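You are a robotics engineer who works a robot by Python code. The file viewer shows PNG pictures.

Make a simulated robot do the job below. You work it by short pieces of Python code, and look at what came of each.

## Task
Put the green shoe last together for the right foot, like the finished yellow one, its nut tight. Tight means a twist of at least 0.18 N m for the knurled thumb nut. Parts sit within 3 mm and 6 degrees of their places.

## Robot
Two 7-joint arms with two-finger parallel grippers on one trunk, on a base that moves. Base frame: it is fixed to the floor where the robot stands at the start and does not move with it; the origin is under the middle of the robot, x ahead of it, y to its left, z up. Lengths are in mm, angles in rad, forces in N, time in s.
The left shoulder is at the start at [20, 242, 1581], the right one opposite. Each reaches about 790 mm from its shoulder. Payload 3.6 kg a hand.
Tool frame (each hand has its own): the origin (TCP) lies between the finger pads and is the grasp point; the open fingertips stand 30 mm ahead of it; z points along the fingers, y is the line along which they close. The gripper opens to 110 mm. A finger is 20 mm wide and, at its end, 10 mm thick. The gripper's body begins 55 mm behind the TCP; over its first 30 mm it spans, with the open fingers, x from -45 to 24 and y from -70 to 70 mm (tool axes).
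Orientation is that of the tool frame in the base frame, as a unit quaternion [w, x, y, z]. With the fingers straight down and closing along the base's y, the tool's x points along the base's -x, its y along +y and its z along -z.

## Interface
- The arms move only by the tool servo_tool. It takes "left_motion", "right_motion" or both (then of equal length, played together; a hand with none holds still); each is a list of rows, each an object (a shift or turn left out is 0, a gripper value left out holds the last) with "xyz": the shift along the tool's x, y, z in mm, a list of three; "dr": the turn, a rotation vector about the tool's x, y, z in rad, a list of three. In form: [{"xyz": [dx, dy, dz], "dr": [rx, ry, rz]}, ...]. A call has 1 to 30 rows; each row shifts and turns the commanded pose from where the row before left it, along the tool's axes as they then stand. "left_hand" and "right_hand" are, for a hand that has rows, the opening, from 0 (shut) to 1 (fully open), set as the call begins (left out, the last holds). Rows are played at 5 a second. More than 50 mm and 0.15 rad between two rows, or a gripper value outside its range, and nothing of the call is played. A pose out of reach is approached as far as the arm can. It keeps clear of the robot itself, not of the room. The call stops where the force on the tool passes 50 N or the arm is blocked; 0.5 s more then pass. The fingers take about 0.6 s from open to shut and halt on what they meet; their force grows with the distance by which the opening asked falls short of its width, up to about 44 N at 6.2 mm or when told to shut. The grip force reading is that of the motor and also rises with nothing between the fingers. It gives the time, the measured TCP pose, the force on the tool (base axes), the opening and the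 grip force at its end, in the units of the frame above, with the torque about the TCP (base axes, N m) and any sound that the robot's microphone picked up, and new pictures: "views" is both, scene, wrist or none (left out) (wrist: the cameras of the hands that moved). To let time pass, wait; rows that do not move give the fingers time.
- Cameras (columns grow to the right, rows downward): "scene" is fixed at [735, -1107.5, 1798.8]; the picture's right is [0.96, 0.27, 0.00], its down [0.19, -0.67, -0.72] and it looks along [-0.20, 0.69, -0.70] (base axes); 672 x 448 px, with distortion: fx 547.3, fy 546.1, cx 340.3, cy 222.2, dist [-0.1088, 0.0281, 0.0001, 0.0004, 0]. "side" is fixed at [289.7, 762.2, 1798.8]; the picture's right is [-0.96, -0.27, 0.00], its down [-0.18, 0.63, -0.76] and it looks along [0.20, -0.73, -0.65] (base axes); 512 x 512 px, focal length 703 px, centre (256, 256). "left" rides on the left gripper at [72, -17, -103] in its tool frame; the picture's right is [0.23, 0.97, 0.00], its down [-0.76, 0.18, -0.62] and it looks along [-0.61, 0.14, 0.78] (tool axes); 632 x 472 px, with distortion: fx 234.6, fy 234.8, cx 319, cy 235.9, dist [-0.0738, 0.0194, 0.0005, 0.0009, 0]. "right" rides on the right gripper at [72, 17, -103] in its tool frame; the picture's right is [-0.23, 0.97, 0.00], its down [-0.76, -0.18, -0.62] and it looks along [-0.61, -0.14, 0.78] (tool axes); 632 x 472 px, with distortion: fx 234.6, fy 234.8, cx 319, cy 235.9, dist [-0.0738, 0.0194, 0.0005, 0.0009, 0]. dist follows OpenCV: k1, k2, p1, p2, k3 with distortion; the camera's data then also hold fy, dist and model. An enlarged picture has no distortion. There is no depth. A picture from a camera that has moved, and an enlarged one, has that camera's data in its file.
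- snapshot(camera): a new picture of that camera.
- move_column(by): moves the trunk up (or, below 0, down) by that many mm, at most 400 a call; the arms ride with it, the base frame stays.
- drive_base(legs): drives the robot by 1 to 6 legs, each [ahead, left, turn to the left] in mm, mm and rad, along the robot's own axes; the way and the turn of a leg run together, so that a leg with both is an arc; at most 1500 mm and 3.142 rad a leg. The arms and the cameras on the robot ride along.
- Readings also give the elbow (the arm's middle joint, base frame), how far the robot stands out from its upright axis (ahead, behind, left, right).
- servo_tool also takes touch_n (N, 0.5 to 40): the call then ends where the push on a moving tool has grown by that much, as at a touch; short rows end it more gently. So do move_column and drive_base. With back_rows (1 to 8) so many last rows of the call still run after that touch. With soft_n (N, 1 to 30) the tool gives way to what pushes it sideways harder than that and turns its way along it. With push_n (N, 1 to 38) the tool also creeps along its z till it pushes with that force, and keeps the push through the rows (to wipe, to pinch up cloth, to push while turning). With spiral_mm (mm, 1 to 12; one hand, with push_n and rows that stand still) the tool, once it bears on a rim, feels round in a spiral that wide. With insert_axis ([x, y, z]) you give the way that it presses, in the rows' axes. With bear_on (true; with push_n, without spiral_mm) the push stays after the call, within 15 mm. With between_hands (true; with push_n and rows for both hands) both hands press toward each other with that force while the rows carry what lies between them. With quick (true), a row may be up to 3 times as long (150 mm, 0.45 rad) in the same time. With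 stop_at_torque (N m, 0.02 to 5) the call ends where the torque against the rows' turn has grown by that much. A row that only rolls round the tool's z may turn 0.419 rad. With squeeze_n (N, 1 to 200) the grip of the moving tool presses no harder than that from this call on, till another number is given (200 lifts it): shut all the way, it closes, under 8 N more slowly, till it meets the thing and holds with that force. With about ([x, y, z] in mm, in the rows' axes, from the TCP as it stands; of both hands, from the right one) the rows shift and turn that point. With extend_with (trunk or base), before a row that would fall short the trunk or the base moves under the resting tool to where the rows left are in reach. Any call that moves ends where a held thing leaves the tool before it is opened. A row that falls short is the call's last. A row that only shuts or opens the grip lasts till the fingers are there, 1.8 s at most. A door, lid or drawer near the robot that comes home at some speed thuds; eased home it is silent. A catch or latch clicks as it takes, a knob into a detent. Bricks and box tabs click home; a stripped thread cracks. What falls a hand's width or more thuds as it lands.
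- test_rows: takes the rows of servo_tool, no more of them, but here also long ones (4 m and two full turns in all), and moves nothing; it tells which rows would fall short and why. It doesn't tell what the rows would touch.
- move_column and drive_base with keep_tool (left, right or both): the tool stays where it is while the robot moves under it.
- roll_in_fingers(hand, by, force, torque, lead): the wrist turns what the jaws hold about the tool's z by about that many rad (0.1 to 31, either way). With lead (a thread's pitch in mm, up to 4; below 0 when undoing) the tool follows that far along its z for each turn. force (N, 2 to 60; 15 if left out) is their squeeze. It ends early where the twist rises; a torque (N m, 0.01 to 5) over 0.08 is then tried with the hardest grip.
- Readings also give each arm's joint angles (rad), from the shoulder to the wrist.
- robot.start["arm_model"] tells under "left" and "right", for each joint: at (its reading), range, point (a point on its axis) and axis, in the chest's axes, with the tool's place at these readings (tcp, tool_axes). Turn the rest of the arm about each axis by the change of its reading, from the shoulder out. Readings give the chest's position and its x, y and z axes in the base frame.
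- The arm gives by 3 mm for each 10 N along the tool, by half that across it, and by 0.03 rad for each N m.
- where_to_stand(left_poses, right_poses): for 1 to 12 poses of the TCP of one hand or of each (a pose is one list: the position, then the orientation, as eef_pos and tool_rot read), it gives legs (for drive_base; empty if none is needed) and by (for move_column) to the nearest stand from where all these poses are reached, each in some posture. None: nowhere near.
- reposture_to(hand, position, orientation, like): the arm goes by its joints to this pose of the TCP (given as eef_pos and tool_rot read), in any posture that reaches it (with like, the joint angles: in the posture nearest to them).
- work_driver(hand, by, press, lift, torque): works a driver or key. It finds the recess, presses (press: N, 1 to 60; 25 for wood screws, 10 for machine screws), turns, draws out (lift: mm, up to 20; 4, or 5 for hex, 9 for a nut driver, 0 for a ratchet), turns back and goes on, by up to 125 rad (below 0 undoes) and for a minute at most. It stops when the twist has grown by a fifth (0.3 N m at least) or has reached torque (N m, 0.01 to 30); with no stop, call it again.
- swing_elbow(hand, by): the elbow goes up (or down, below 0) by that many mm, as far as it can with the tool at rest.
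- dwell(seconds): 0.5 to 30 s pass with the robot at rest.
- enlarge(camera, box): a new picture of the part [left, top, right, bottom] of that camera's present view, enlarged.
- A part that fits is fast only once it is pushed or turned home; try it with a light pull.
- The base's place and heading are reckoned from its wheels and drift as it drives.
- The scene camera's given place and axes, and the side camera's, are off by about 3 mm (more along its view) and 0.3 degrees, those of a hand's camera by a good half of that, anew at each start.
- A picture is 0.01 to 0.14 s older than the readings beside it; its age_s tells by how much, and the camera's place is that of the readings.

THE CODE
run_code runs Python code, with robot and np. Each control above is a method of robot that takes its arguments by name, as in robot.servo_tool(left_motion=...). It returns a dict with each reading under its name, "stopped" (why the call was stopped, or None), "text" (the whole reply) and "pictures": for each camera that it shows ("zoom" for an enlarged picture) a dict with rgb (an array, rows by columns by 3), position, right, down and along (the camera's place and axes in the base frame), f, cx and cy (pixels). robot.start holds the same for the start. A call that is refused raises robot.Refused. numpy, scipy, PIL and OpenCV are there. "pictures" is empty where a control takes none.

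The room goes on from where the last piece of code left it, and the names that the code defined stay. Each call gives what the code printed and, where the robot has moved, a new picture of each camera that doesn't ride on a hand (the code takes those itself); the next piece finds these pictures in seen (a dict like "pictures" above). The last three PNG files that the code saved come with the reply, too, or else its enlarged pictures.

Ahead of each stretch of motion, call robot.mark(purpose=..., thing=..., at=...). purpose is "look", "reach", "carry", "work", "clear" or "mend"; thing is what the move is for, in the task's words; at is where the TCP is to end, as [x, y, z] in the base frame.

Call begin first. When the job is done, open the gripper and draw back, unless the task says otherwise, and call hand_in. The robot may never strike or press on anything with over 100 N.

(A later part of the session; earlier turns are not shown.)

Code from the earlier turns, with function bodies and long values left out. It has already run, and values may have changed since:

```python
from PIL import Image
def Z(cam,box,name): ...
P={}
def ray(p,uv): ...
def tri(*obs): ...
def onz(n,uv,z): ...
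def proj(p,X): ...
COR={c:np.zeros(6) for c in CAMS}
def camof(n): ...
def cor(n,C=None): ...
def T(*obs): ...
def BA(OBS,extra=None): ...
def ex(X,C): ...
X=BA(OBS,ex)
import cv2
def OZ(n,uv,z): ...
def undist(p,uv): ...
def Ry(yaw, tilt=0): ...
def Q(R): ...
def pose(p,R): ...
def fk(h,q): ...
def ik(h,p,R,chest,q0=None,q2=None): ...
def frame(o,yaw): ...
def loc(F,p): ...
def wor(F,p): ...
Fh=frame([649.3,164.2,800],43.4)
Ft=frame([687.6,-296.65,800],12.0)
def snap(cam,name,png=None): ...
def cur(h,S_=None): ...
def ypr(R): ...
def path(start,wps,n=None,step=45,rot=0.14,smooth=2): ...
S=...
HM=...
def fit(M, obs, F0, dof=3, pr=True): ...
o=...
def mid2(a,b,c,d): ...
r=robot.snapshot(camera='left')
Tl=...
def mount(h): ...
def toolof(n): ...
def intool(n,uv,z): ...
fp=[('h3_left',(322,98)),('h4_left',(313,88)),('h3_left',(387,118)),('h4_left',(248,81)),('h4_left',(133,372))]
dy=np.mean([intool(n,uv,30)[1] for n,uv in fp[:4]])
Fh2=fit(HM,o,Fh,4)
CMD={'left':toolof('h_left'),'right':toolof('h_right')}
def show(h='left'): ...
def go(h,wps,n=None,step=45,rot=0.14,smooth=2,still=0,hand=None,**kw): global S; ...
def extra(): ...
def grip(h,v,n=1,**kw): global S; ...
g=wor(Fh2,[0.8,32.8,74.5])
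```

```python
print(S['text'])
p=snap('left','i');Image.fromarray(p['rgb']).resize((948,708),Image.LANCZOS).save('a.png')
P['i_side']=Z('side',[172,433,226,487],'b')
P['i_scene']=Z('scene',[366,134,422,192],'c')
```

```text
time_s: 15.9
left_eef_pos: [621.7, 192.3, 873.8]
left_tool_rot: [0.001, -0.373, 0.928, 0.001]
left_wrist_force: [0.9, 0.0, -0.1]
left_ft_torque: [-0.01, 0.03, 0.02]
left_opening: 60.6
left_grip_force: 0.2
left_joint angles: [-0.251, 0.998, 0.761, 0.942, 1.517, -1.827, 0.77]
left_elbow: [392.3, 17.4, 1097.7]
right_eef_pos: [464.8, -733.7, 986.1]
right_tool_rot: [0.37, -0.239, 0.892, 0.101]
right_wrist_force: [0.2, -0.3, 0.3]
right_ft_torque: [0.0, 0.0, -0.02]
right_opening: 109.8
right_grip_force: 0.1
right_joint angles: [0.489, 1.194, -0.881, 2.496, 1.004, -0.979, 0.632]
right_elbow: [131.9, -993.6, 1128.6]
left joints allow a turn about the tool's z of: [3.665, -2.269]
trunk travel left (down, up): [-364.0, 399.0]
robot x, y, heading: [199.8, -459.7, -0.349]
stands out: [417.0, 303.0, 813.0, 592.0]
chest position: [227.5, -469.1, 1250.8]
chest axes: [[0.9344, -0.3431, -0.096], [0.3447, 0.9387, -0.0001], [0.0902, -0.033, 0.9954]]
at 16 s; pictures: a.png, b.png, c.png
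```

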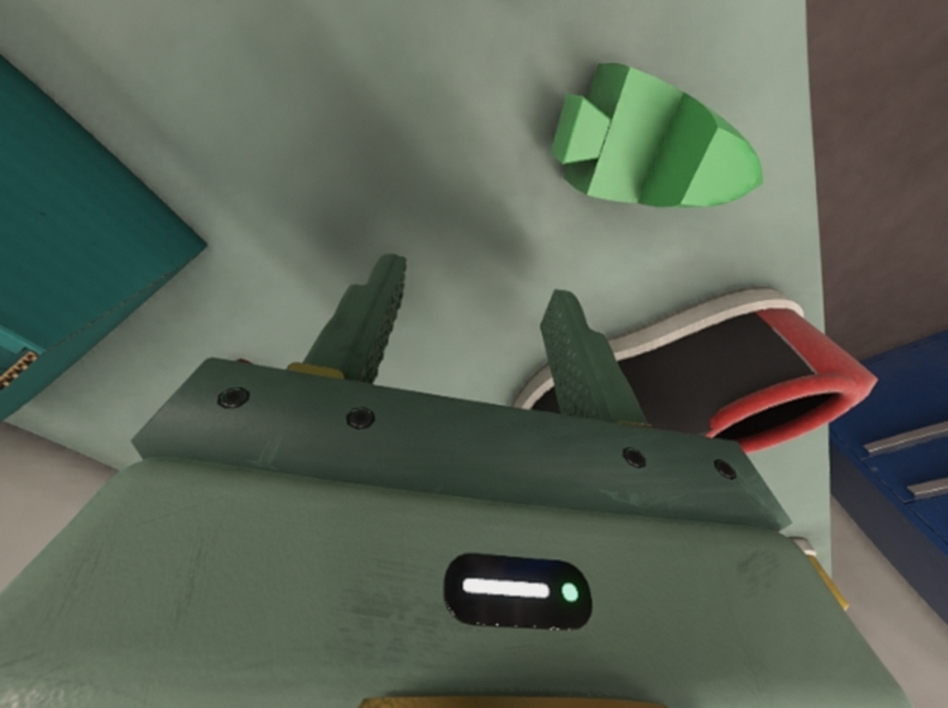

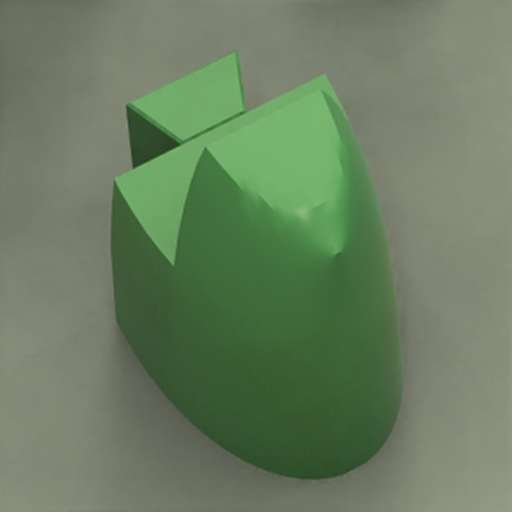

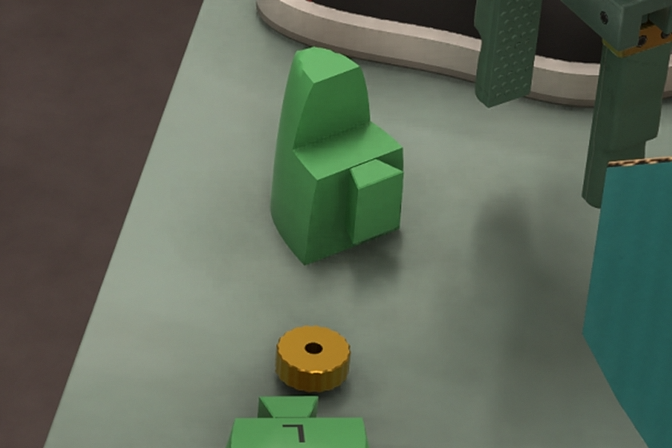

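```python
P['i1_left']=Z('left',[360,30,520,150],'a')
oF=[('i_side',{'t-':(322,89),'t+':(206,147),'s-':(325,74),'s+':(114,179),'d-':(237,50),'d+':(126,104)}),('i_scene',{'t-':(315,83),'t+':(359,65),'s-':(317,180),'s+':(403,147),'b-':(305,264),'i-':(294,149)})]
fit(HM,oF,frame([560,175,800],45),4)
print(OZ('i_scene',(313.5,348),813.85),X['nut'])
print(toolof('i1_left')[0],CMD['left'][0])
```

```text
pos [556.21 164.07 800.23] yaw,leanx,leany [46.66  0.    0.  ] rms 0.19 max 0.4
[556.73  83.2  813.85] [557.    82.95 813.83]
[621.04 193.21 874.49] [622.58 190.58 875.16]
at 16 s; pictures: a.png
```

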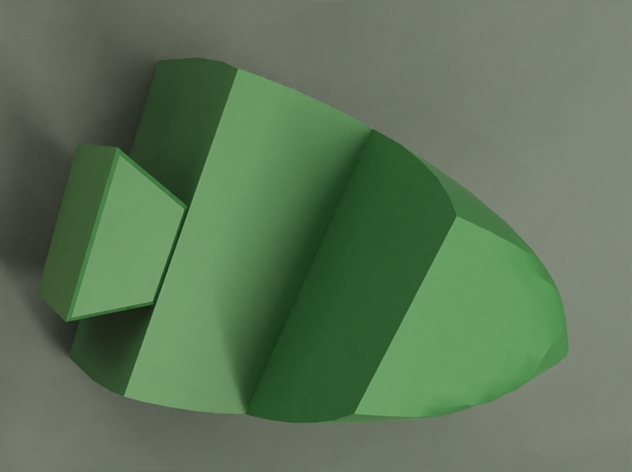

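```python
CMD['left']=(CMD['left'][0]+[-0.7,1.6,-0.4],CMD['left'][1])
def repose(n):
    h=camof(n);t,Rm=mount(h);p=dict(P[n]);R=CMD[h][1]@Rm
    p.update(position=wor(CMD[h],t),right=R[:,0],down=R[:,1],along=R[:,2]);P[n]=p
def ZZ(n,box,png):
    h=camof(n);P[n]=Z(h,[int(round(v)) for v in box],png)
    if h in CMD:
        a=toolof(n);print(n,'pic pose - cmd',a[0]-CMD[h][0],ypr(a[1])-ypr(CMD[h][1]));repose(n)
repose('i1_left')
o=[('i1_left',{'t-':(457,216),'t+':(355,414),'s-':(238,68),'s+':(124,396),'b-':(158,61),'i-':(373,128),'d-':(118,147),'d+':(66,322)})]
fit(HM,o,frame([553,166,800],46),6)
Fh2=fit(HM,o,frame([553,166,800],46),4)
g=wor(Fh2,[0.8,32.8,74.5]);print(g);Rg=Ry(ypr(Fh2[1])[0]+180)
p0=CMD['left'][0]
robot.mark(purpose='mend',thing='heel of the green shoe last',at=g.tolist())
go('left',[(p0+[-25,0,42],CMD['left'][1]),(g+[8,0,44],Rg),(g+[0,0,30],Rg),(g,Rg)],step=22,smooth=0)
ZZ('h5_left',[190,160,410,300],'a')
```

```text
pos [551.96 166.5  800.39] yaw,leanx,leany [46.84 -0.04  0.15] rms 0.1 max 0.15
pos [551.96 166.57 800.49] yaw,leanx,leany [46.82  0.    0.  ] rms 0.1 max 0.16
[528.59 189.6  874.99]
t 17.9 stop None | [528.8, 189.2, 875.5] [-133.08   -0.22   -0.35] F [-0.7, -0.5, -0.7] T [0.0, 0.0, 0.01] open 60.6 0.0 q [-0.555, 0.768, 1.079, 1.276, 1.557, -1.953, 0.867] el [303.3, 9.8, 1075.6]
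  > left joints allow a turn about the tool's z of: [3.84, -2.094]
h5_left pic pose - cmd [ 1.18 -0.67  1.  ] [ 0.17 -0.18 -0.17]
at 18 s; pictures: scene, side, a.png
```

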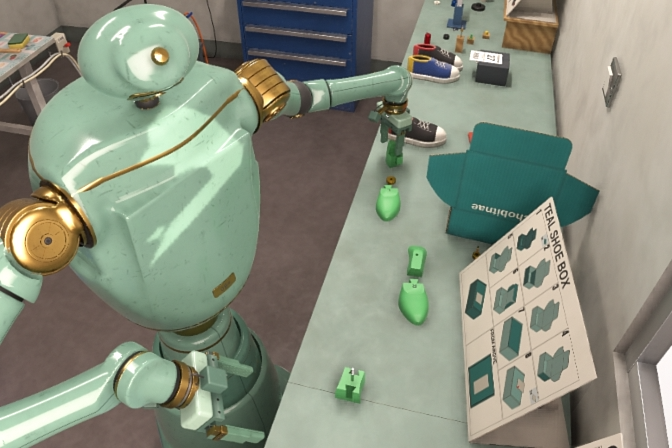

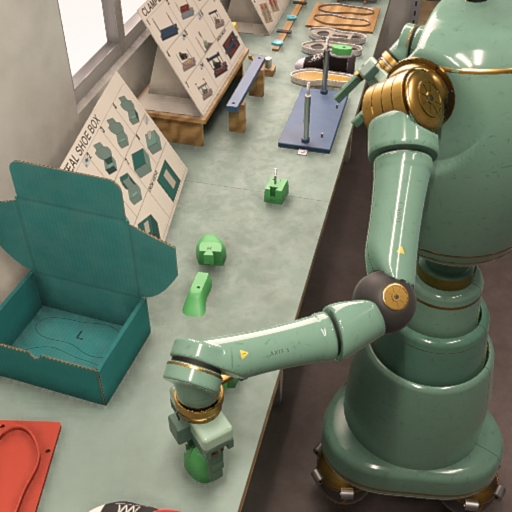

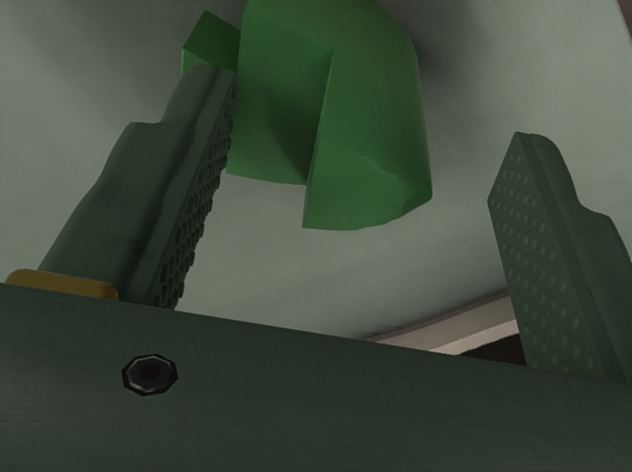

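```python
robot.mark(purpose='reach',thing='heel of the green shoe last',at=g.tolist())
grip('left',0.0,squeeze_n=40)
ZZ('j_left',[235,135,375,250],'a')
Fm=frame([610.2,-567.5,800],1.35)
hp=wor(Fm,[0,24.9+32.8,74.5+36])
W=[(g+[0,-5,35],Rg),([535,110,960],Ry(218)),([550,-70,965],Ry(205)),([590,-200,960],Ry(196)),([605,-400,950],Ry(185)),(hp+[0,15,18],Ry(181.35)),(hp,Ry(181.35))]
print(hp,robot.test_rows(left_motion=path(CMD['left'],W,step=35))['text'])
```

```text
t 18.7 stop None | [529.1, 189.0, 875.4] [-133.08   -0.27   -0.24] F [-1.0, 0.8, 0.1] T [0.03, 0.03, -0.03] open 24.7 43.8 q [-0.555, 0.768, 1.077, 1.276, 1.557, -1.953, 0.867] el [303.3, 9.8, 1075.6]
  > left joints allow a turn about the tool's z of: [3.84, -2.094]
j_left pic pose - cmd [ 1.51 -0.9   0.92] [ 0.15 -0.23 -0.13]
[ 608.84 -509.82  910.5 ] every row is in reach
at 19 s; pictures: scene, side, a.png
```

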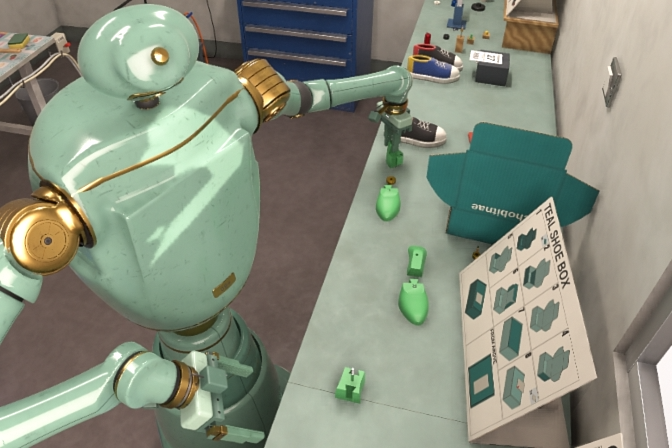

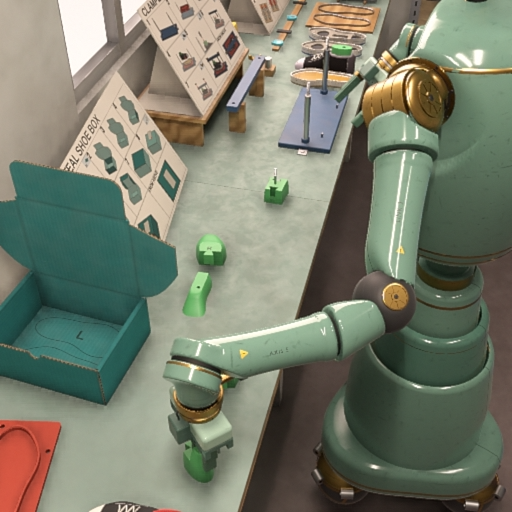

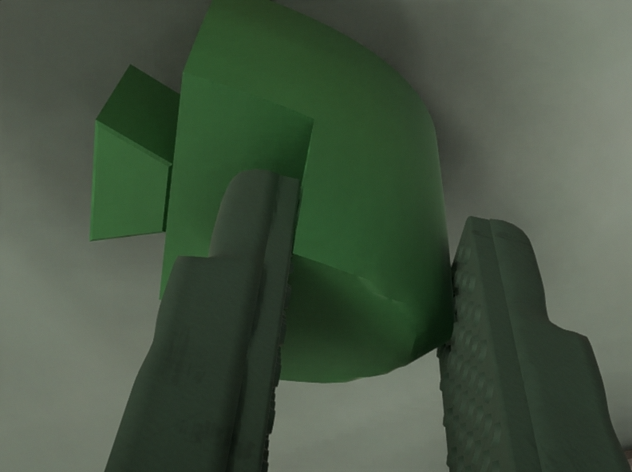

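```python
hp=wor(Fm,[0,24.9+32.8+3,75+34])
W=W[:-2]+[(hp+[0,18,18],Ry(181.35)),(hp,Ry(181.35))]
robot.mark(purpose='carry',thing='heel of the green shoe last',at=hp.tolist())
go('left',W,step=32,smooth=1,still=1)
ZZ('k_left',[170,110,350,250],'a')
ZZ('k_right',[335,90,435,185],'b')
ZZ('k_scene',[325,335,389,410],'c')
```

```text
t 24.5 stop None | [611.7, -507.2, 909.6] [-178.63   -0.23   -0.35] F [0.5, 0.4, -0.4] T [-0.04, 0.01, -0.01] open 24.5 43.6 q [0.796, 0.386, -0.984, 1.843, 1.728, -2.393, 2.372] el [555.4, -233.3, 1032.5]
  > left joints allow a turn about the tool's z of: [5.411, -0.698]
k_left pic pose - cmd [2.05 0.04 0.52] [ 0.06 -0.25 -0.22]
k_right pic pose - cmd [-0.47  0.83 -2.18] [-0.12 -0.12  0.04]
at 24 s; pictures: scene, side, a.png, b.png, c.png
```

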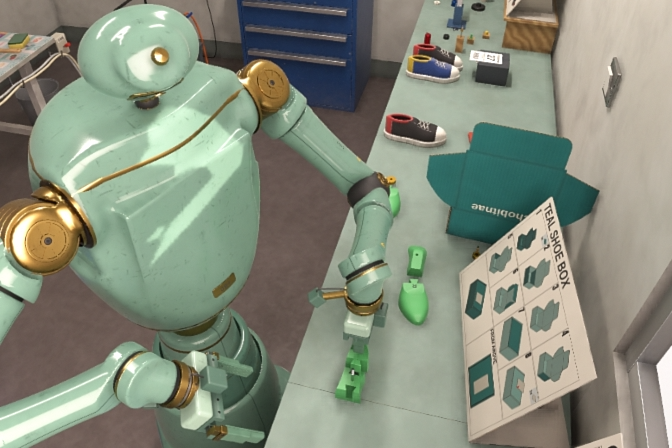

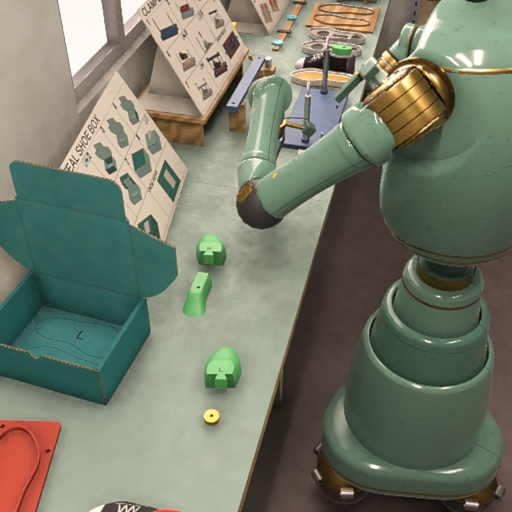

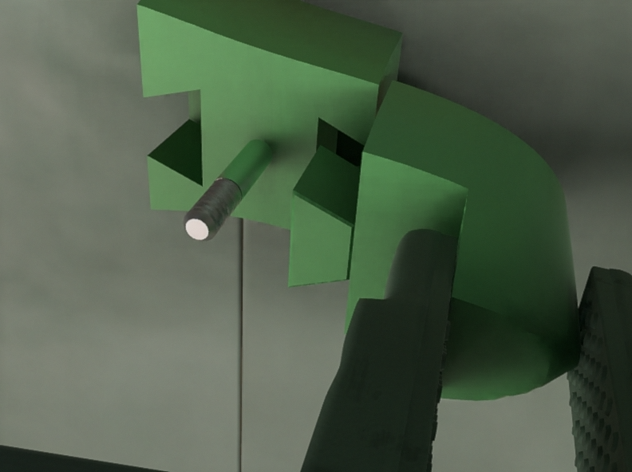

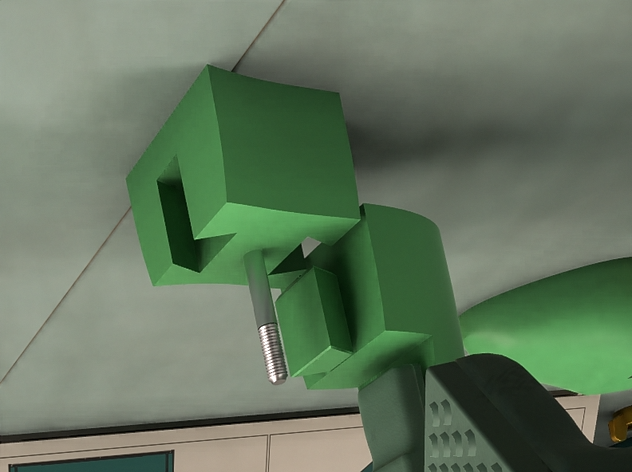

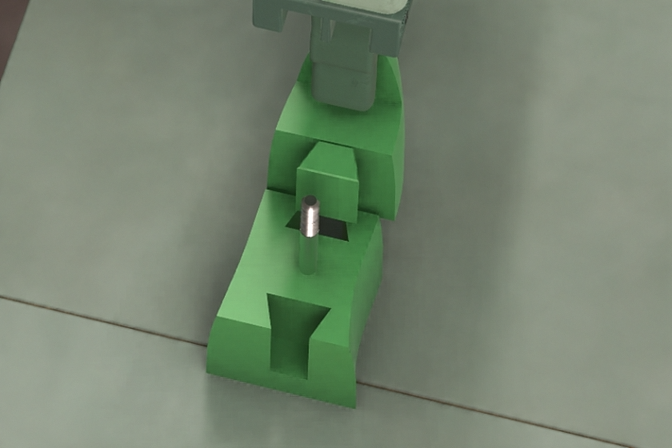

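```python
M={'stud':[0,0,81.8],'A-':[-20.75,24.8,39.7],'A+':[18.6,24.8,39.7],'B-':[-24.85,-24.8,39.7],'B+':[19.55,-24.8,39.7],'a-':[-23.4,24.8,0],'a+':[21.1,24.8,0],'b-':[-28.65,-24.8,0],
'Ai-':[-10.9,12.6,39.7],'Ai+':[10.9,12.6,39.7],'Ao-':[-6.55,24.8,39.7],'Ao+':[6.55,24.8,39.7],'Bi-':[-10.9,-12.6,39.7],'Bi+':[10.9,-12.6,39.7],'Bo-':[-6.55,-24.8,39.7],'Bo+':[6.55,-24.8,39.7]}
def rel(n,o,dof=4):
    F=fit(M,[(n,o)],Fm,dof);c=cor(n)
    c.update(position=loc(F,c['position']),right=c['right']@F[1],down=c['down']@F[1],along=c['along']@F[1]);return c,F
cL,FL=rel('k_left',{'stud':(197,229),'B-':(137,4),'A-':(379,83),'a-':(403,34),'Bo-':(143,97),'Bi-':(201,90),'Bi+':(202,185),'Bo+':(148,156),'B+':(150,209),'Ai-':(319,117)})
cR,FR=rel('k_right',{'b-':(208,64),'a-':(339,93),'B-':(227,202),'A-':(360,219),'B+':(153,285),'Bo-':(194,240),'Bo+':(173,263),'Bi-':(237,233),'Bi+':(199,273)})
cS,FS=rel('k_scene',{'b-':(207,372),'B-':(218,316),'B+':(349,345),'A-':(266,190),'Bi-':(267,293),'Bi+':(331,308),'Ai-':(285,227),'Ai+':(348,241),'stud':(310,200)})
pts={'d-':[(cL,(293,193)),(cR,(332,346)),(cS,(298,168))],'d+':[(cL,(288,286)),(cR,(291,376)),(cS,(359,182))],'s-':[(cL,(363,152)),(cR,(385,331)),(cS,(276,130))],'s+':[(cR,(307,390)),(cS,(393,155))],'b-':[(cL,(393,81)),(cR,(364,203))],'i-':[(cL,(467,189)),(cR,(433,333)),(cS,(298,82))],'db-':[(cL,(322,147)),(cR,(316,268))],'db+':[(cR,(277,299)),(cS,(357,223))]}
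for k,o in pts.items():print(k,*tri(*o),np.array(HM.get(k,[0,0,0]))-[1,0,0])
```

```text
pos [ 608.59 -566.85  799.35] yaw,leanx,leany [1.09 0.   0.  ] rms 0.2 max 0.49
pos [ 611.17 -567.65  801.99] yaw,leanx,leany [0.76 0.   0.  ] rms 0.13 max 0.29
pos [ 614.24 -569.14  794.  ] yaw,leanx,leany [1.59 0.   0.  ] rms 0.14 max 0.32
d- [-7.85 15.34 73.98] [0.32 0.42 0.19] [-10.45 -12.2   39.2 ]
d+ [12.82 15.24 73.56] [0.3  0.19 0.3 ] [ 10.47 -12.2   39.2 ]
s- [-18.31  27.25  74.19] [0.27 0.02 0.28] [-20.76   0.    39.7 ]
s+ [21.86 27.98 74.03] [0.15 0.15] [18.76  0.   39.7 ]
b- [-20.92  27.26  34.38] [0.15 0.15] [-23.24   0.     0.  ]
i- [-15.75  47.48  73.44] [0.62 0.49 0.56] [-18.3   19.95  39.7 ]
db- [-8.18 15.53 48.56] [0.26 0.26] [-1  0  0]
db+ [13.04 16.24 46.67] [0.19 0.19] [-1  0  0]
at 24 s; pictures: none, as the robot has not moved
```

```python
p=CMD['left'][0]+Fm[1]@np.array([-2.5,-2.4,-3.5])
robot.mark(purpose='carry',thing='heel of the green shoe last',at=p.tolist())
go('left',[(p,Ry(181.2))],n=2,smooth=0,still=1)
ZZ('k_left',[200,105,310,205],'a')
ZZ('k_right',[350,95,425,172],'b')
ZZ('k_scene',[335,345,375,390],'c')
```

```text
t 25.2 stop None | [608.3, -509.0, 907.0] [-178.4    -0.23   -0.23] F [0.3, 0.5, -0.9] T [-0.02, 0.0, -0.02] open 24.5 43.6 q [0.791, 0.379, -0.988, 1.838, 1.714, -2.388, 2.368] el [552.2, -228.7, 1028.6]
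  > left joints allow a turn about the tool's z of: [5.411, -0.698]
k_left pic pose - cmd [ 1.93 -0.15  2.09] [ 0.29 -0.26 -0.25]
k_right pic pose - cmd [-0.46  0.32 -2.39] [-0.15 -0.12  0.05]
at 25 s; pictures: scene, side, a.png, b.png, c.png
```

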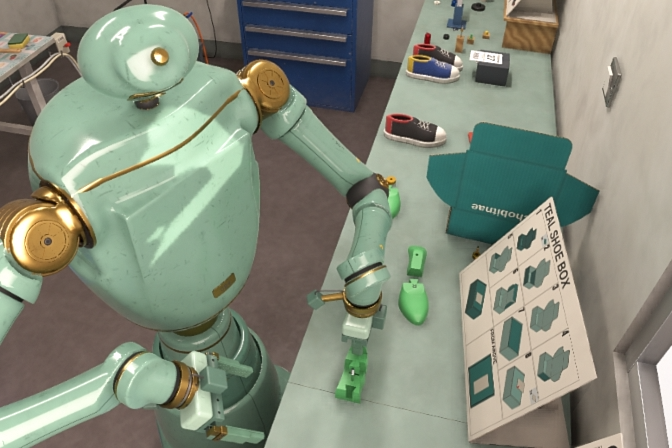

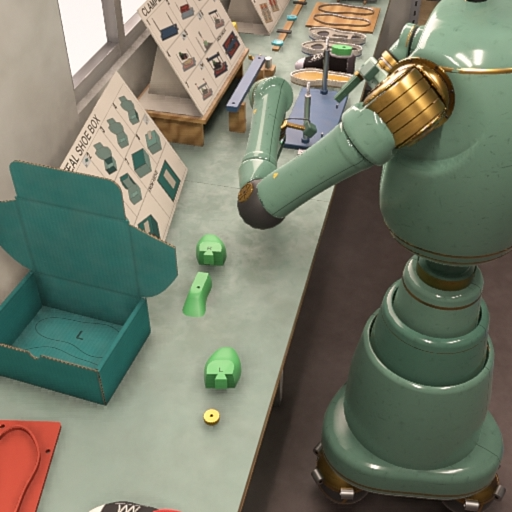

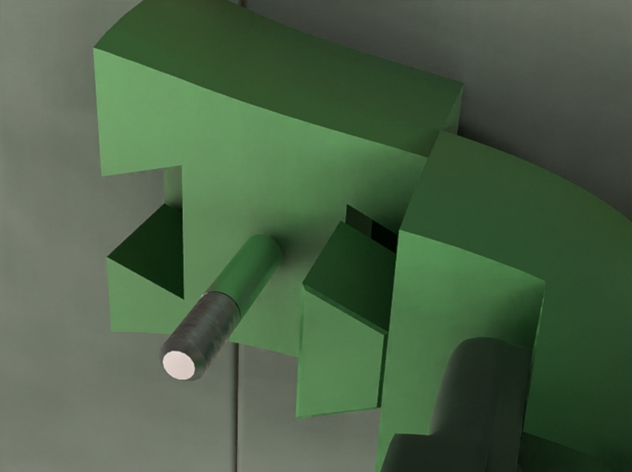

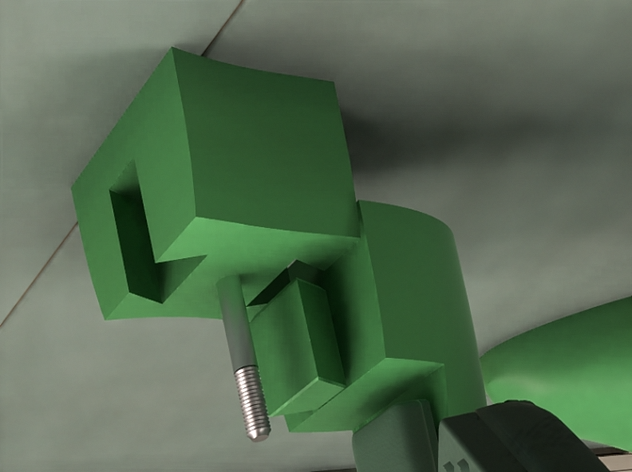

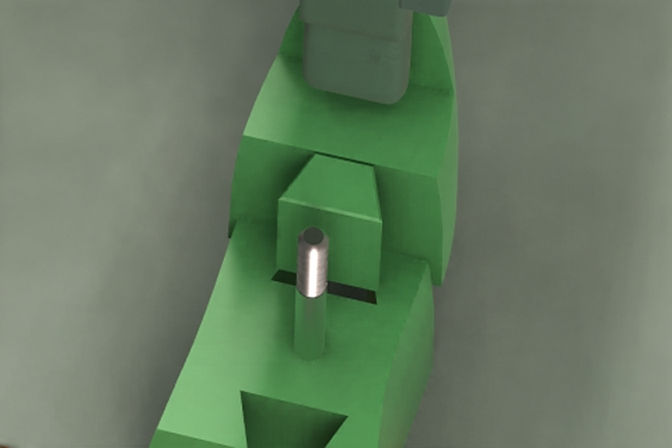

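```python
for dof in (4,6):
    cL,FL=rel('k_left',{'stud':(179,365),'B-':(94,47),'a-':(463,84),'Bo-':(102,177),'Bi-':(182,165),'Bi+':(184,299),'Bo+':(107,257),'B+':(111,332),'Ai-':(347,203)},dof)
    cR,FR=rel('k_right',{'b-':(172,46),'a-':(334,82),'B-':(196,217),'A-':(360,237),'B+':(105,320),'Bo-':(156,263),'Bo+':(129,292),'Bi-':(208,255),'Bi+':(162,304)},dof)
    cS,FS=rel('k_scene',{'B-':(157,429),'Bi-':(240,390),'Bi+':(349,416),'Ai-':(271,280),'Ai+':(377,304),'stud':(313,236)},3)
    pts={'d-':[(cL,(302,286)),(cR,(319,377)),(cS,(279,201))],'d+':[(cL,(296,418)),(cS,(382,222))],'s-':[(cL,(399,230)),(cR,(385,358)),(cS,(243,135))],'s+':[(cR,(289,432)),(cS,(438,178))],'b-':[(cL,(441,129)),(cR,(359,200))],'i-':[(cL,(545,281)),(cR,(444,363))],'db-':[(cL,(342,221)),(cR,(298,278))],'db+':[(cR,(251,318)),(cS,(379,292))]}
    for k,o in pts.items():print(k,*tri(*o),np.array(HM.get(k,[0,0,0]))-[1,0,0])
```

```text
pos [ 608.   -567.15  798.99] yaw,leanx,leany [0.93 0.   0.  ] rms 0.16 max 0.31
pos [ 610.75 -567.4   802.46] yaw,leanx,leany [0.97 0.   0.  ] rms 0.12 max 0.22
pos [ 614.95 -572.52  800.  ] yaw,leanx,leany [1.27 0.   0.  ] rms 0.12 max 0.23
d- [-9.83 12.77 70.34] [0.13 0.34 0.28] [-10.45 -12.2   39.2 ]
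d+ [10.97 12.95 70.32] [0.1 0.1] [ 10.47 -12.2   39.2 ]
s- [-20.27  24.81  70.69] [0.19 0.1  0.15] [-20.76   0.    39.7 ]
s+ [19.62 25.35 70.48] [0.04 0.04] [18.76  0.   39.7 ]
b- [-23.08  24.79  31.13] [0.12 0.12] [-23.24   0.     0.  ]
i- [-18.1   44.75  70.51] [0.02 0.02] [-18.3   19.95  39.7 ]
db- [-10.02  12.96  44.34] [0.1 0.1] [-1  0  0]
db+ [11.09 13.77 42.8 ] [0.05 0.05] [-1  0  0]
pos [ 608.24 -566.94  799.49] yaw,leanx,leany [ 1.16 -0.67 -0.09] rms 0.09 max 0.21
pos [ 610.62 -567.67  802.49] yaw,leanx,leany [0.78 0.05 0.26] rms 0.1 max 0.17
pos [ 614.95 -572.52  800.  ] yaw,leanx,leany [1.27 0.   0.  ] rms 0.12 max 0.23
d- [-9.66 12.78 70.39] [0.36 0.37 0.31] [-10.45 -12.2   39.2 ]
d+ [11.05 12.91 70.5 ] [0.02 0.02] [ 10.47 -12.2   39.2 ]
s- [-20.05  24.81  70.77] [0.12 0.09 0.12] [-20.76   0.    39.7 ]
s+ [19.61 25.33 70.57] [0.07 0.07] [18.76  0.   39.7 ]
b- [-23.01  24.79  31.21] [0.04 0.04] [-23.24   0.     0.  ]
i- [-17.69  44.83  70.56] [0.21 0.21] [-18.3   19.95  39.7 ]
db- [-9.91 12.96 44.37] [0.18 0.18] [-1  0  0]
db+ [11.07 13.79 42.86] [0.1 0.1] [-1  0  0]
at 25 s; pictures: none, as the robot has not moved
```

```python
p=CMD['left'][0]+[-0.5,0,-1];R=CMD['left'][1]
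robot.mark(purpose='work',thing='heel of the green shoe last',at=(p+[0,0,-30]).tolist())
go('left',[(p,R),(p+[0,0,-31],R)],step=2.0,smooth=0,touch_n=6,still=2)
ZZ('k_left',[200,125,350,245],'a')
ZZ('k_right',[345,90,430,172],'b')
```

```text
t 29.2 stop None | [608.3, -508.6, 875.9] [-178.63   -0.34   -0.23] F [-0.1, -1.0, 0.7] T [0.07, 0.02, 0.0] open 24.5 43.4 q [0.705, 0.349, -0.951, 1.782, 1.567, -2.318, 2.248] el [532.7, -232.9, 1009.5]
  > left joints allow a turn about the tool's z of: [5.236, -0.698]
k_left pic pose - cmd [3.19 0.44 1.95] [ 0.34 -0.22 -0.23]
k_right pic pose - cmd [-0.46  0.42 -2.38] [-0.14 -0.12  0.05]
at 29 s; pictures: scene, side, a.png, b.png
```

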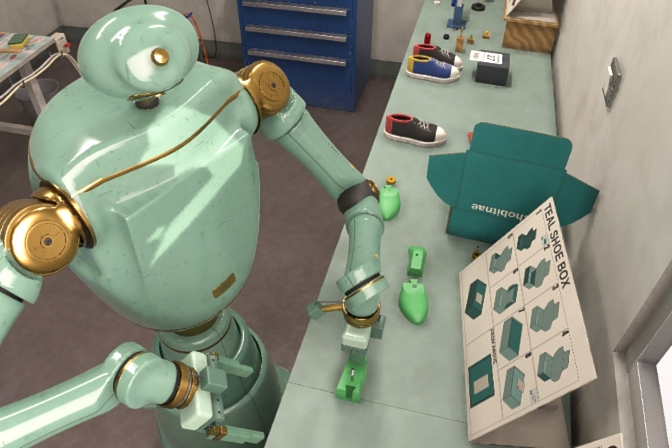

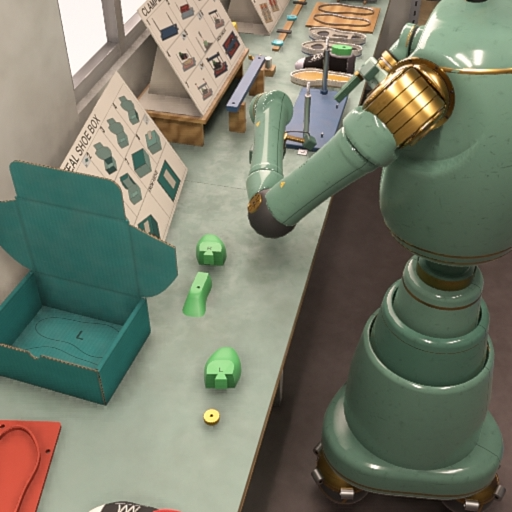

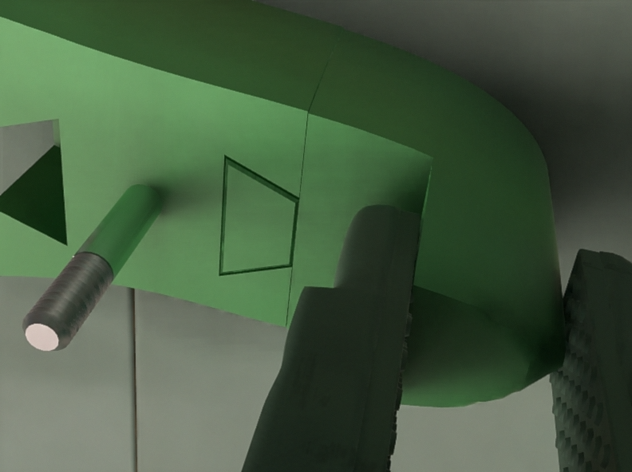

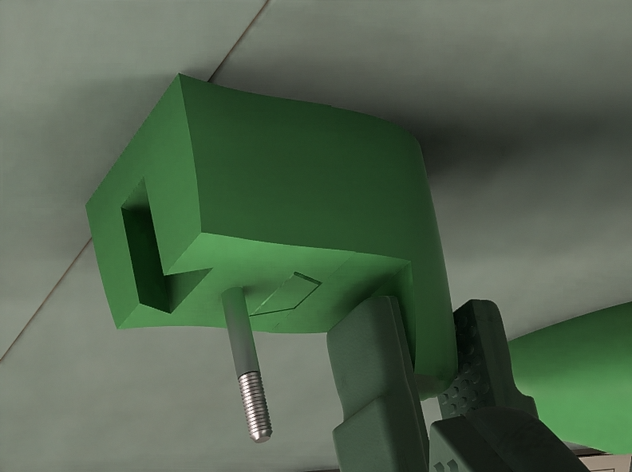

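```python
p,R=CMD['left']
robot.mark(purpose='work',thing='heel of the green shoe last',at=(p+[0,0,-2]).tolist())
go('left',[(p+[0,0,-2],R)],n=2,smooth=0)
robot.mark(purpose='clear',thing='heel of the green shoe last',at=(p+[0,0,45]).tolist())
grip('left',0.4)
go('left',[(p+[0,0,45],R)],n=2,smooth=0)
Ft2=frame([681.6,-292.4,800],12.0)
g=wor(Ft2,[0,-35,36+60])
robot.mark(purpose='reach',thing='right toe of the green shoe last',at=g.tolist())
go('left',[([635,-440,940],Ry(155)),(g+[-5,-10,25],Ry(108)),(g,Ry(102))],hand=0.9,still=1)
snap('left','t','a');repose('t_left')
ZZ('t_left',[230,80,400,230],'b')
```

```text
t 29.7 stop None | [608.0, -508.4, 875.9] [-178.4     0.     -0.34] F [1.6, -1.6, 5.7] T [0.04, -0.02, 0.02] open 24.5 44.0 q [0.702, 0.351, -0.951, 1.785, 1.56, -2.314, 2.244] el [531.8, -231.7, 1013.2]
  > left joints allow a turn about the tool's z of: [5.236, -0.698]
t 30.7 stop None | [608.6, -508.8, 875.6] [-178.4    -0.11   -0.23] F [-0.2, -0.5, -0.6] T [-0.03, 0.03, 0.02] open 43.7 0.1 q [0.705, 0.349, -0.953, 1.782, 1.562, -2.314, 2.244] el [532.8, -233.4, 1011.1]
  > left joints allow a turn about the tool's z of: [5.236, -0.698]
t 31.6 stop None | [608.4, -510.9, 919.2] [-178.4     0.     -0.34] F [0.2, -0.2, -0.1] T [0.04, 0.0, 0.02] open 43.7 0.1 q [0.831, 0.387, -1.005, 1.862, 1.777, -2.416, 2.426] el [559.4, -234.4, 1037.0]
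  > left joints allow a turn about the tool's z of: [5.585, -0.524]
t 34.0 stop None | [689.3, -327.5, 897.5] [102.02  -0.06  -0.25] F [0.2, -1.1, -0.4] T [0.04, 0.01, -0.03] open 98.6 0.0 q [0.456, 0.656, -0.428, 1.873, 1.677, -2.388, 0.442] el [499.6, -116.8, 1020.7]
  > left joints allow a turn about the tool's z of: [3.491, -2.618]
t_left pic pose - cmd [ 0.88 -0.4   1.37] [ 0.12  0.04 -0.38]
at 34 s; pictures: scene, side, a.png, b.png
```

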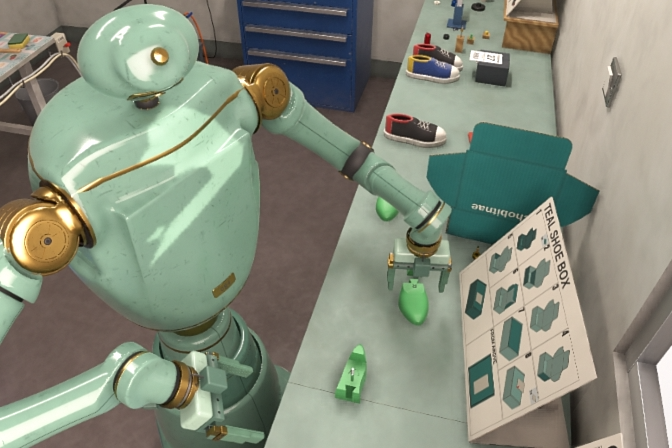

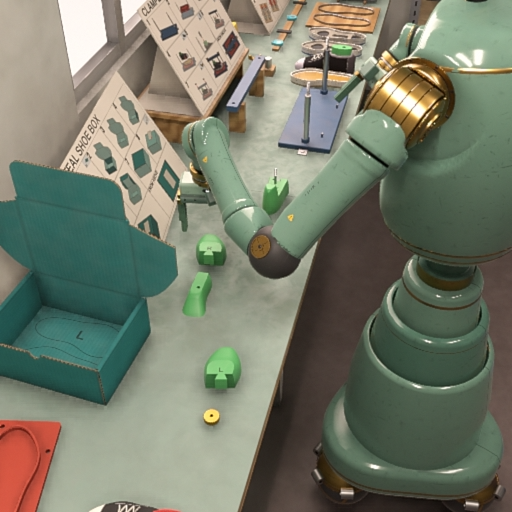

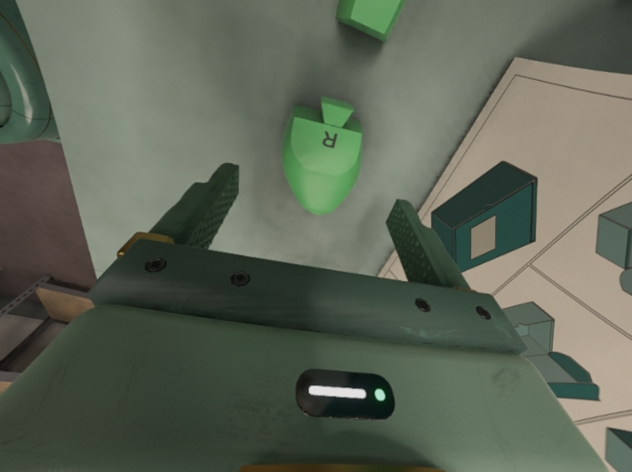

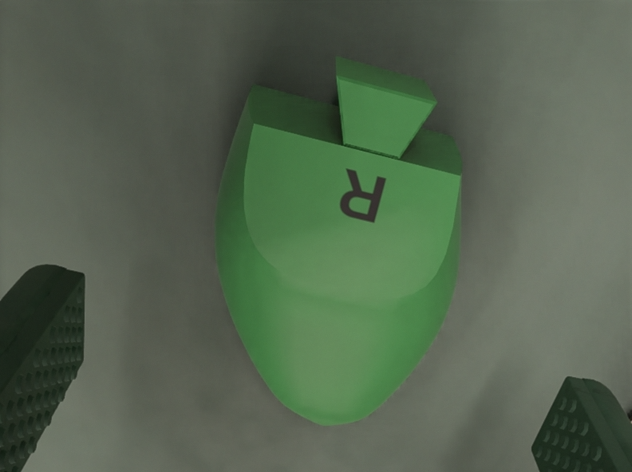

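```python
TM={'t-':[-25.0,0,39.7],'t+':[19.65,0,39.7],'b-':[-28.7,0,0],'d-':[-10.4,12.2,39.3],'d+':[10.4,12.2,39.3],'db-':[-10.4,12.2,13.5]}
o=[('t_left',{'t-':(254,123),'t+':(461,175),'b-':(253,85),'d-':(336,75),'d+':(437,102),'db-':(336,56)})]
fit(TM,o,Ft2,4);Ft3=fit(TM,o,Ft2,3)
def sil(n,seed):
    im=P[n]['rgb'].astype(float);m=((im[...,1]/(im[...,0]+im[...,2]+1)*2)>1.32).astype(np.uint8)
    m=cv2.morphologyEx(m,cv2.MORPH_OPEN,np.ones((3,3)))
    cs,_=cv2.findContours(m,cv2.RETR_EXTERNAL,cv2.CHAIN_APPROX_NONE)
    return [c[:,0] for c in cs if cv2.pointPolygonTest(c,seed,False)>0][0]
for n,F,seed in[('t_left',Ft3,(330,300)),('toe_scene',Ft,(330,250))]:
    q=np.array([loc(F,OZ(n,uv,812)) for uv in sil(n,seed)[::2]])
    for y in range(-10,-66,-5):
        s=q[abs(q[:,1]-y)<1];print(n,y,s[:,0].min().round(1),s[:,0].max().round(1))
```

```text
pos [ 682.01 -289.5   799.33] yaw,leanx,leany [12.19  0.    0.  ] rms 0.09 max 0.19
pos [ 681.95 -289.4   800.  ] yaw,leanx,leany [12.21  0.    0.  ] rms 0.1 max 0.19
t_left -10 -30.5 27.2
t_left -15 -31.5 29.0
t_left -20 -32.1 30.8
t_left -25 -32.5 32.3
t_left -30 -32.5 33.4
t_left -35 -32.1 34.1
t_left -40 -31.2 34.3
t_left -45 -29.7 34.0
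t_left -50 -28.0 33.4
t_left -55 -25.6 32.3
t_left -60 -22.9 30.8
t_left -65 -19.9 29.3
toe_scene -10 -30.5 30.8
toe_scene -15 -31.5 31.7
toe_scene -20 -32.2 32.7
toe_scene -25 -33.1 33.0
toe_scene -30 -33.5 33.7
toe_scene -35 -34.1 34.0
toe_scene -40 -34.2 34.0
toe_scene -45 -33.7 33.7
toe_scene -50 -32.9 33.2
toe_scene -55 -31.5 32.4
toe_scene -60 -29.5 31.5
toe_scene -65 -27.3 30.4
at 34 s; pictures: none, as the robot has not moved
```

```python
g=wor(Ft3,[0.5,-35,34.5]);Rg=Ry(102.2)
robot.mark(purpose='reach',thing='right toe of the green shoe last',at=g.tolist())
go('left',[(g+[0,0,30],Rg),(g,Rg)],step=20,smooth=0)
ZZ('t2_left',[215,110,425,290],'a')
```

```text
t 35.2 stop None | [691.7, -322.5, 835.1] [102.34  -0.04  -0.41] F [-0.1, -0.6, 0.7] T [-0.03, 0.03, -0.03] open 98.6 0.0 q [0.354, 0.562, -0.374, 1.74, 1.395, -2.187, 0.176] el [474.3, -131.5, 991.0]
  > left joints allow a turn about the tool's z of: [3.142, -3.316]
t2_left pic pose - cmd [3.13 1.71 0.94] [ 0.05  0.02 -0.28]
at 35 s; pictures: scene, side, a.png
```

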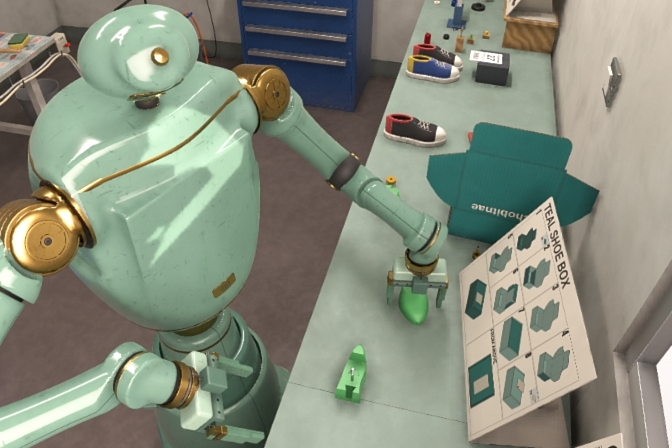

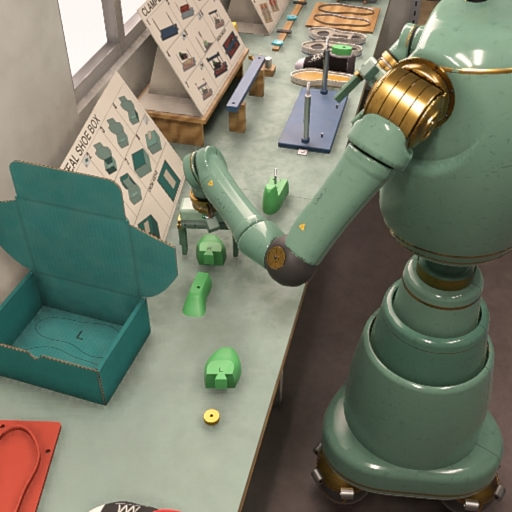

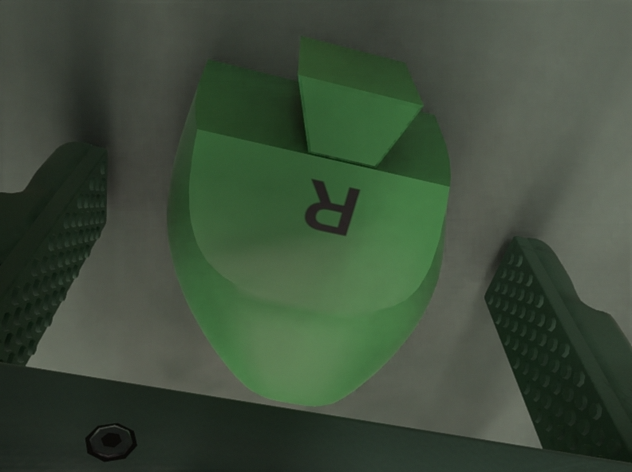

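```python
grip('left',0.0,squeeze_n=40)
ZZ('t3_left',[215,110,425,290],'a')
ZZ('k_right',[345,90,430,172],'b')
```

```text
t 36.4 stop None | [691.4, -322.1, 835.0] [102.34  -0.04  -0.41] F [-0.1, -0.4, -0.6] T [0.02, -0.01, 0.01] open 65.8 43.4 q [0.354, 0.564, -0.374, 1.74, 1.396, -2.187, 0.178] el [471.7, -134.8, 994.0]
  > left joints allow a turn about the tool's z of: [3.142, -3.316]
t3_left pic pose - cmd [2.96 2.16 0.88] [ 0.05 -0.02 -0.25]
k_right pic pose - cmd [-0.47  0.53 -2.39] [-0.13 -0.12  0.04]
at 36 s; pictures: scene, side, a.png, b.png
```

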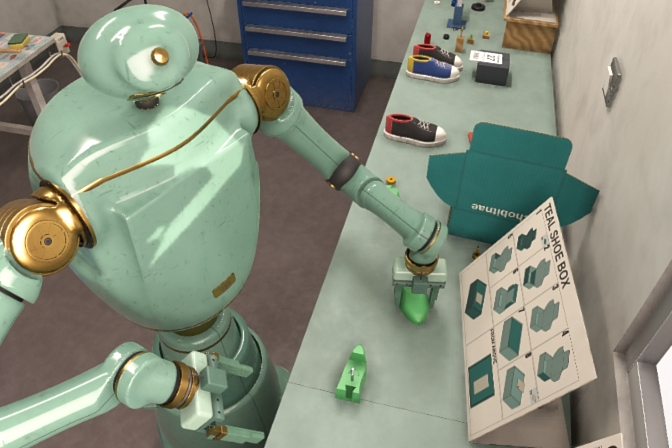

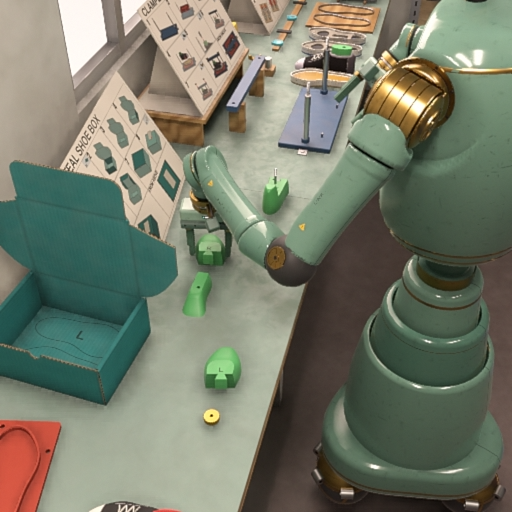

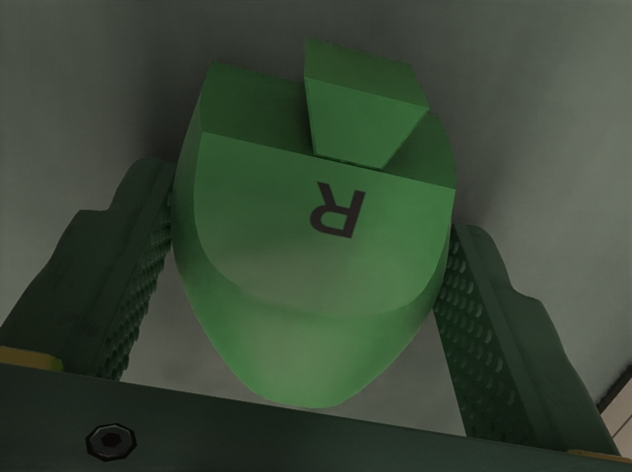

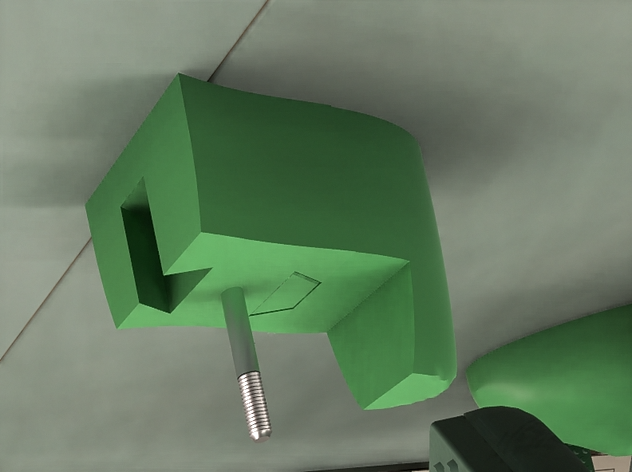

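```python
o=[('t3_left',{'t-':(202,131),'t+':(456,189),'b-':(212,60),'d-':(304,76),'d+':(429,108),'db-':(305,38)})]
fit(TM,o,Ft3,6);Fi=fit(TM,o,Ft3,4)
def place(Fi,Ftarget):
    p,R=CMD['left'];return wor(Ftarget,loc(Fi,p)),Ftarget[1]@Fi[1].T@R
Fm=frame([608.2,-567.0,799.5],1.2)
p,R=place(Fi,(wor(Fm,[0,-24.9-3,34]),Fm[1]));print(p,ypr(R))
W=[(g+[0,-3,35],Rg),([680,-420,925],Ry(99)),([640,-590,935],Ry(93)),(p+[5,-10,35],R),(p,R)]
robot.mark(purpose='carry',thing='right toe of the green shoe last',at=p.tolist())
t=robot.test_rows(left_motion=path(CMD['left'],W,step=28,smooth=1))['text'];print(t)
if 'every row' in t:
    go('left',W,step=28,smooth=1,still=1)
    ZZ('k_left',[260,70,410,215],'a')
    ZZ('k_right',[320,95,410,175],'b')
```

```text
pos [ 681.78 -291.3   800.21] yaw,leanx,leany [12.01 -0.01 -0.17] rms 0.1 max 0.18
pos [ 681.78 -291.4   800.22] yaw,leanx,leany [11.92  0.    0.  ] rms 0.11 max 0.18
[ 610.74 -627.94  867.78] [91.48  0.    0.  ]
every row is in reach
t 40.1 stop None | [613.4, -628.1, 869.6] [91.62  0.08 -0.08] F [0.3, 0.3, -0.8] T [-0.01, 0.01, -0.03] open 65.8 43.4 q [0.834, -0.01, -0.988, 1.332, 1.374, -2.194, 0.559] el [527.4, -349.9, 1026.6]
  > left joints allow a turn about the tool's z of: [3.491, -2.618]
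k_left pic pose - cmd [1.91 0.77 0.82] [ 0.13  0.16 -0.04]
k_right pic pose - cmd [-0.46  0.33 -2.36] [-0.15 -0.12  0.06]
at 40 s; pictures: scene, side, a.png, b.png
```

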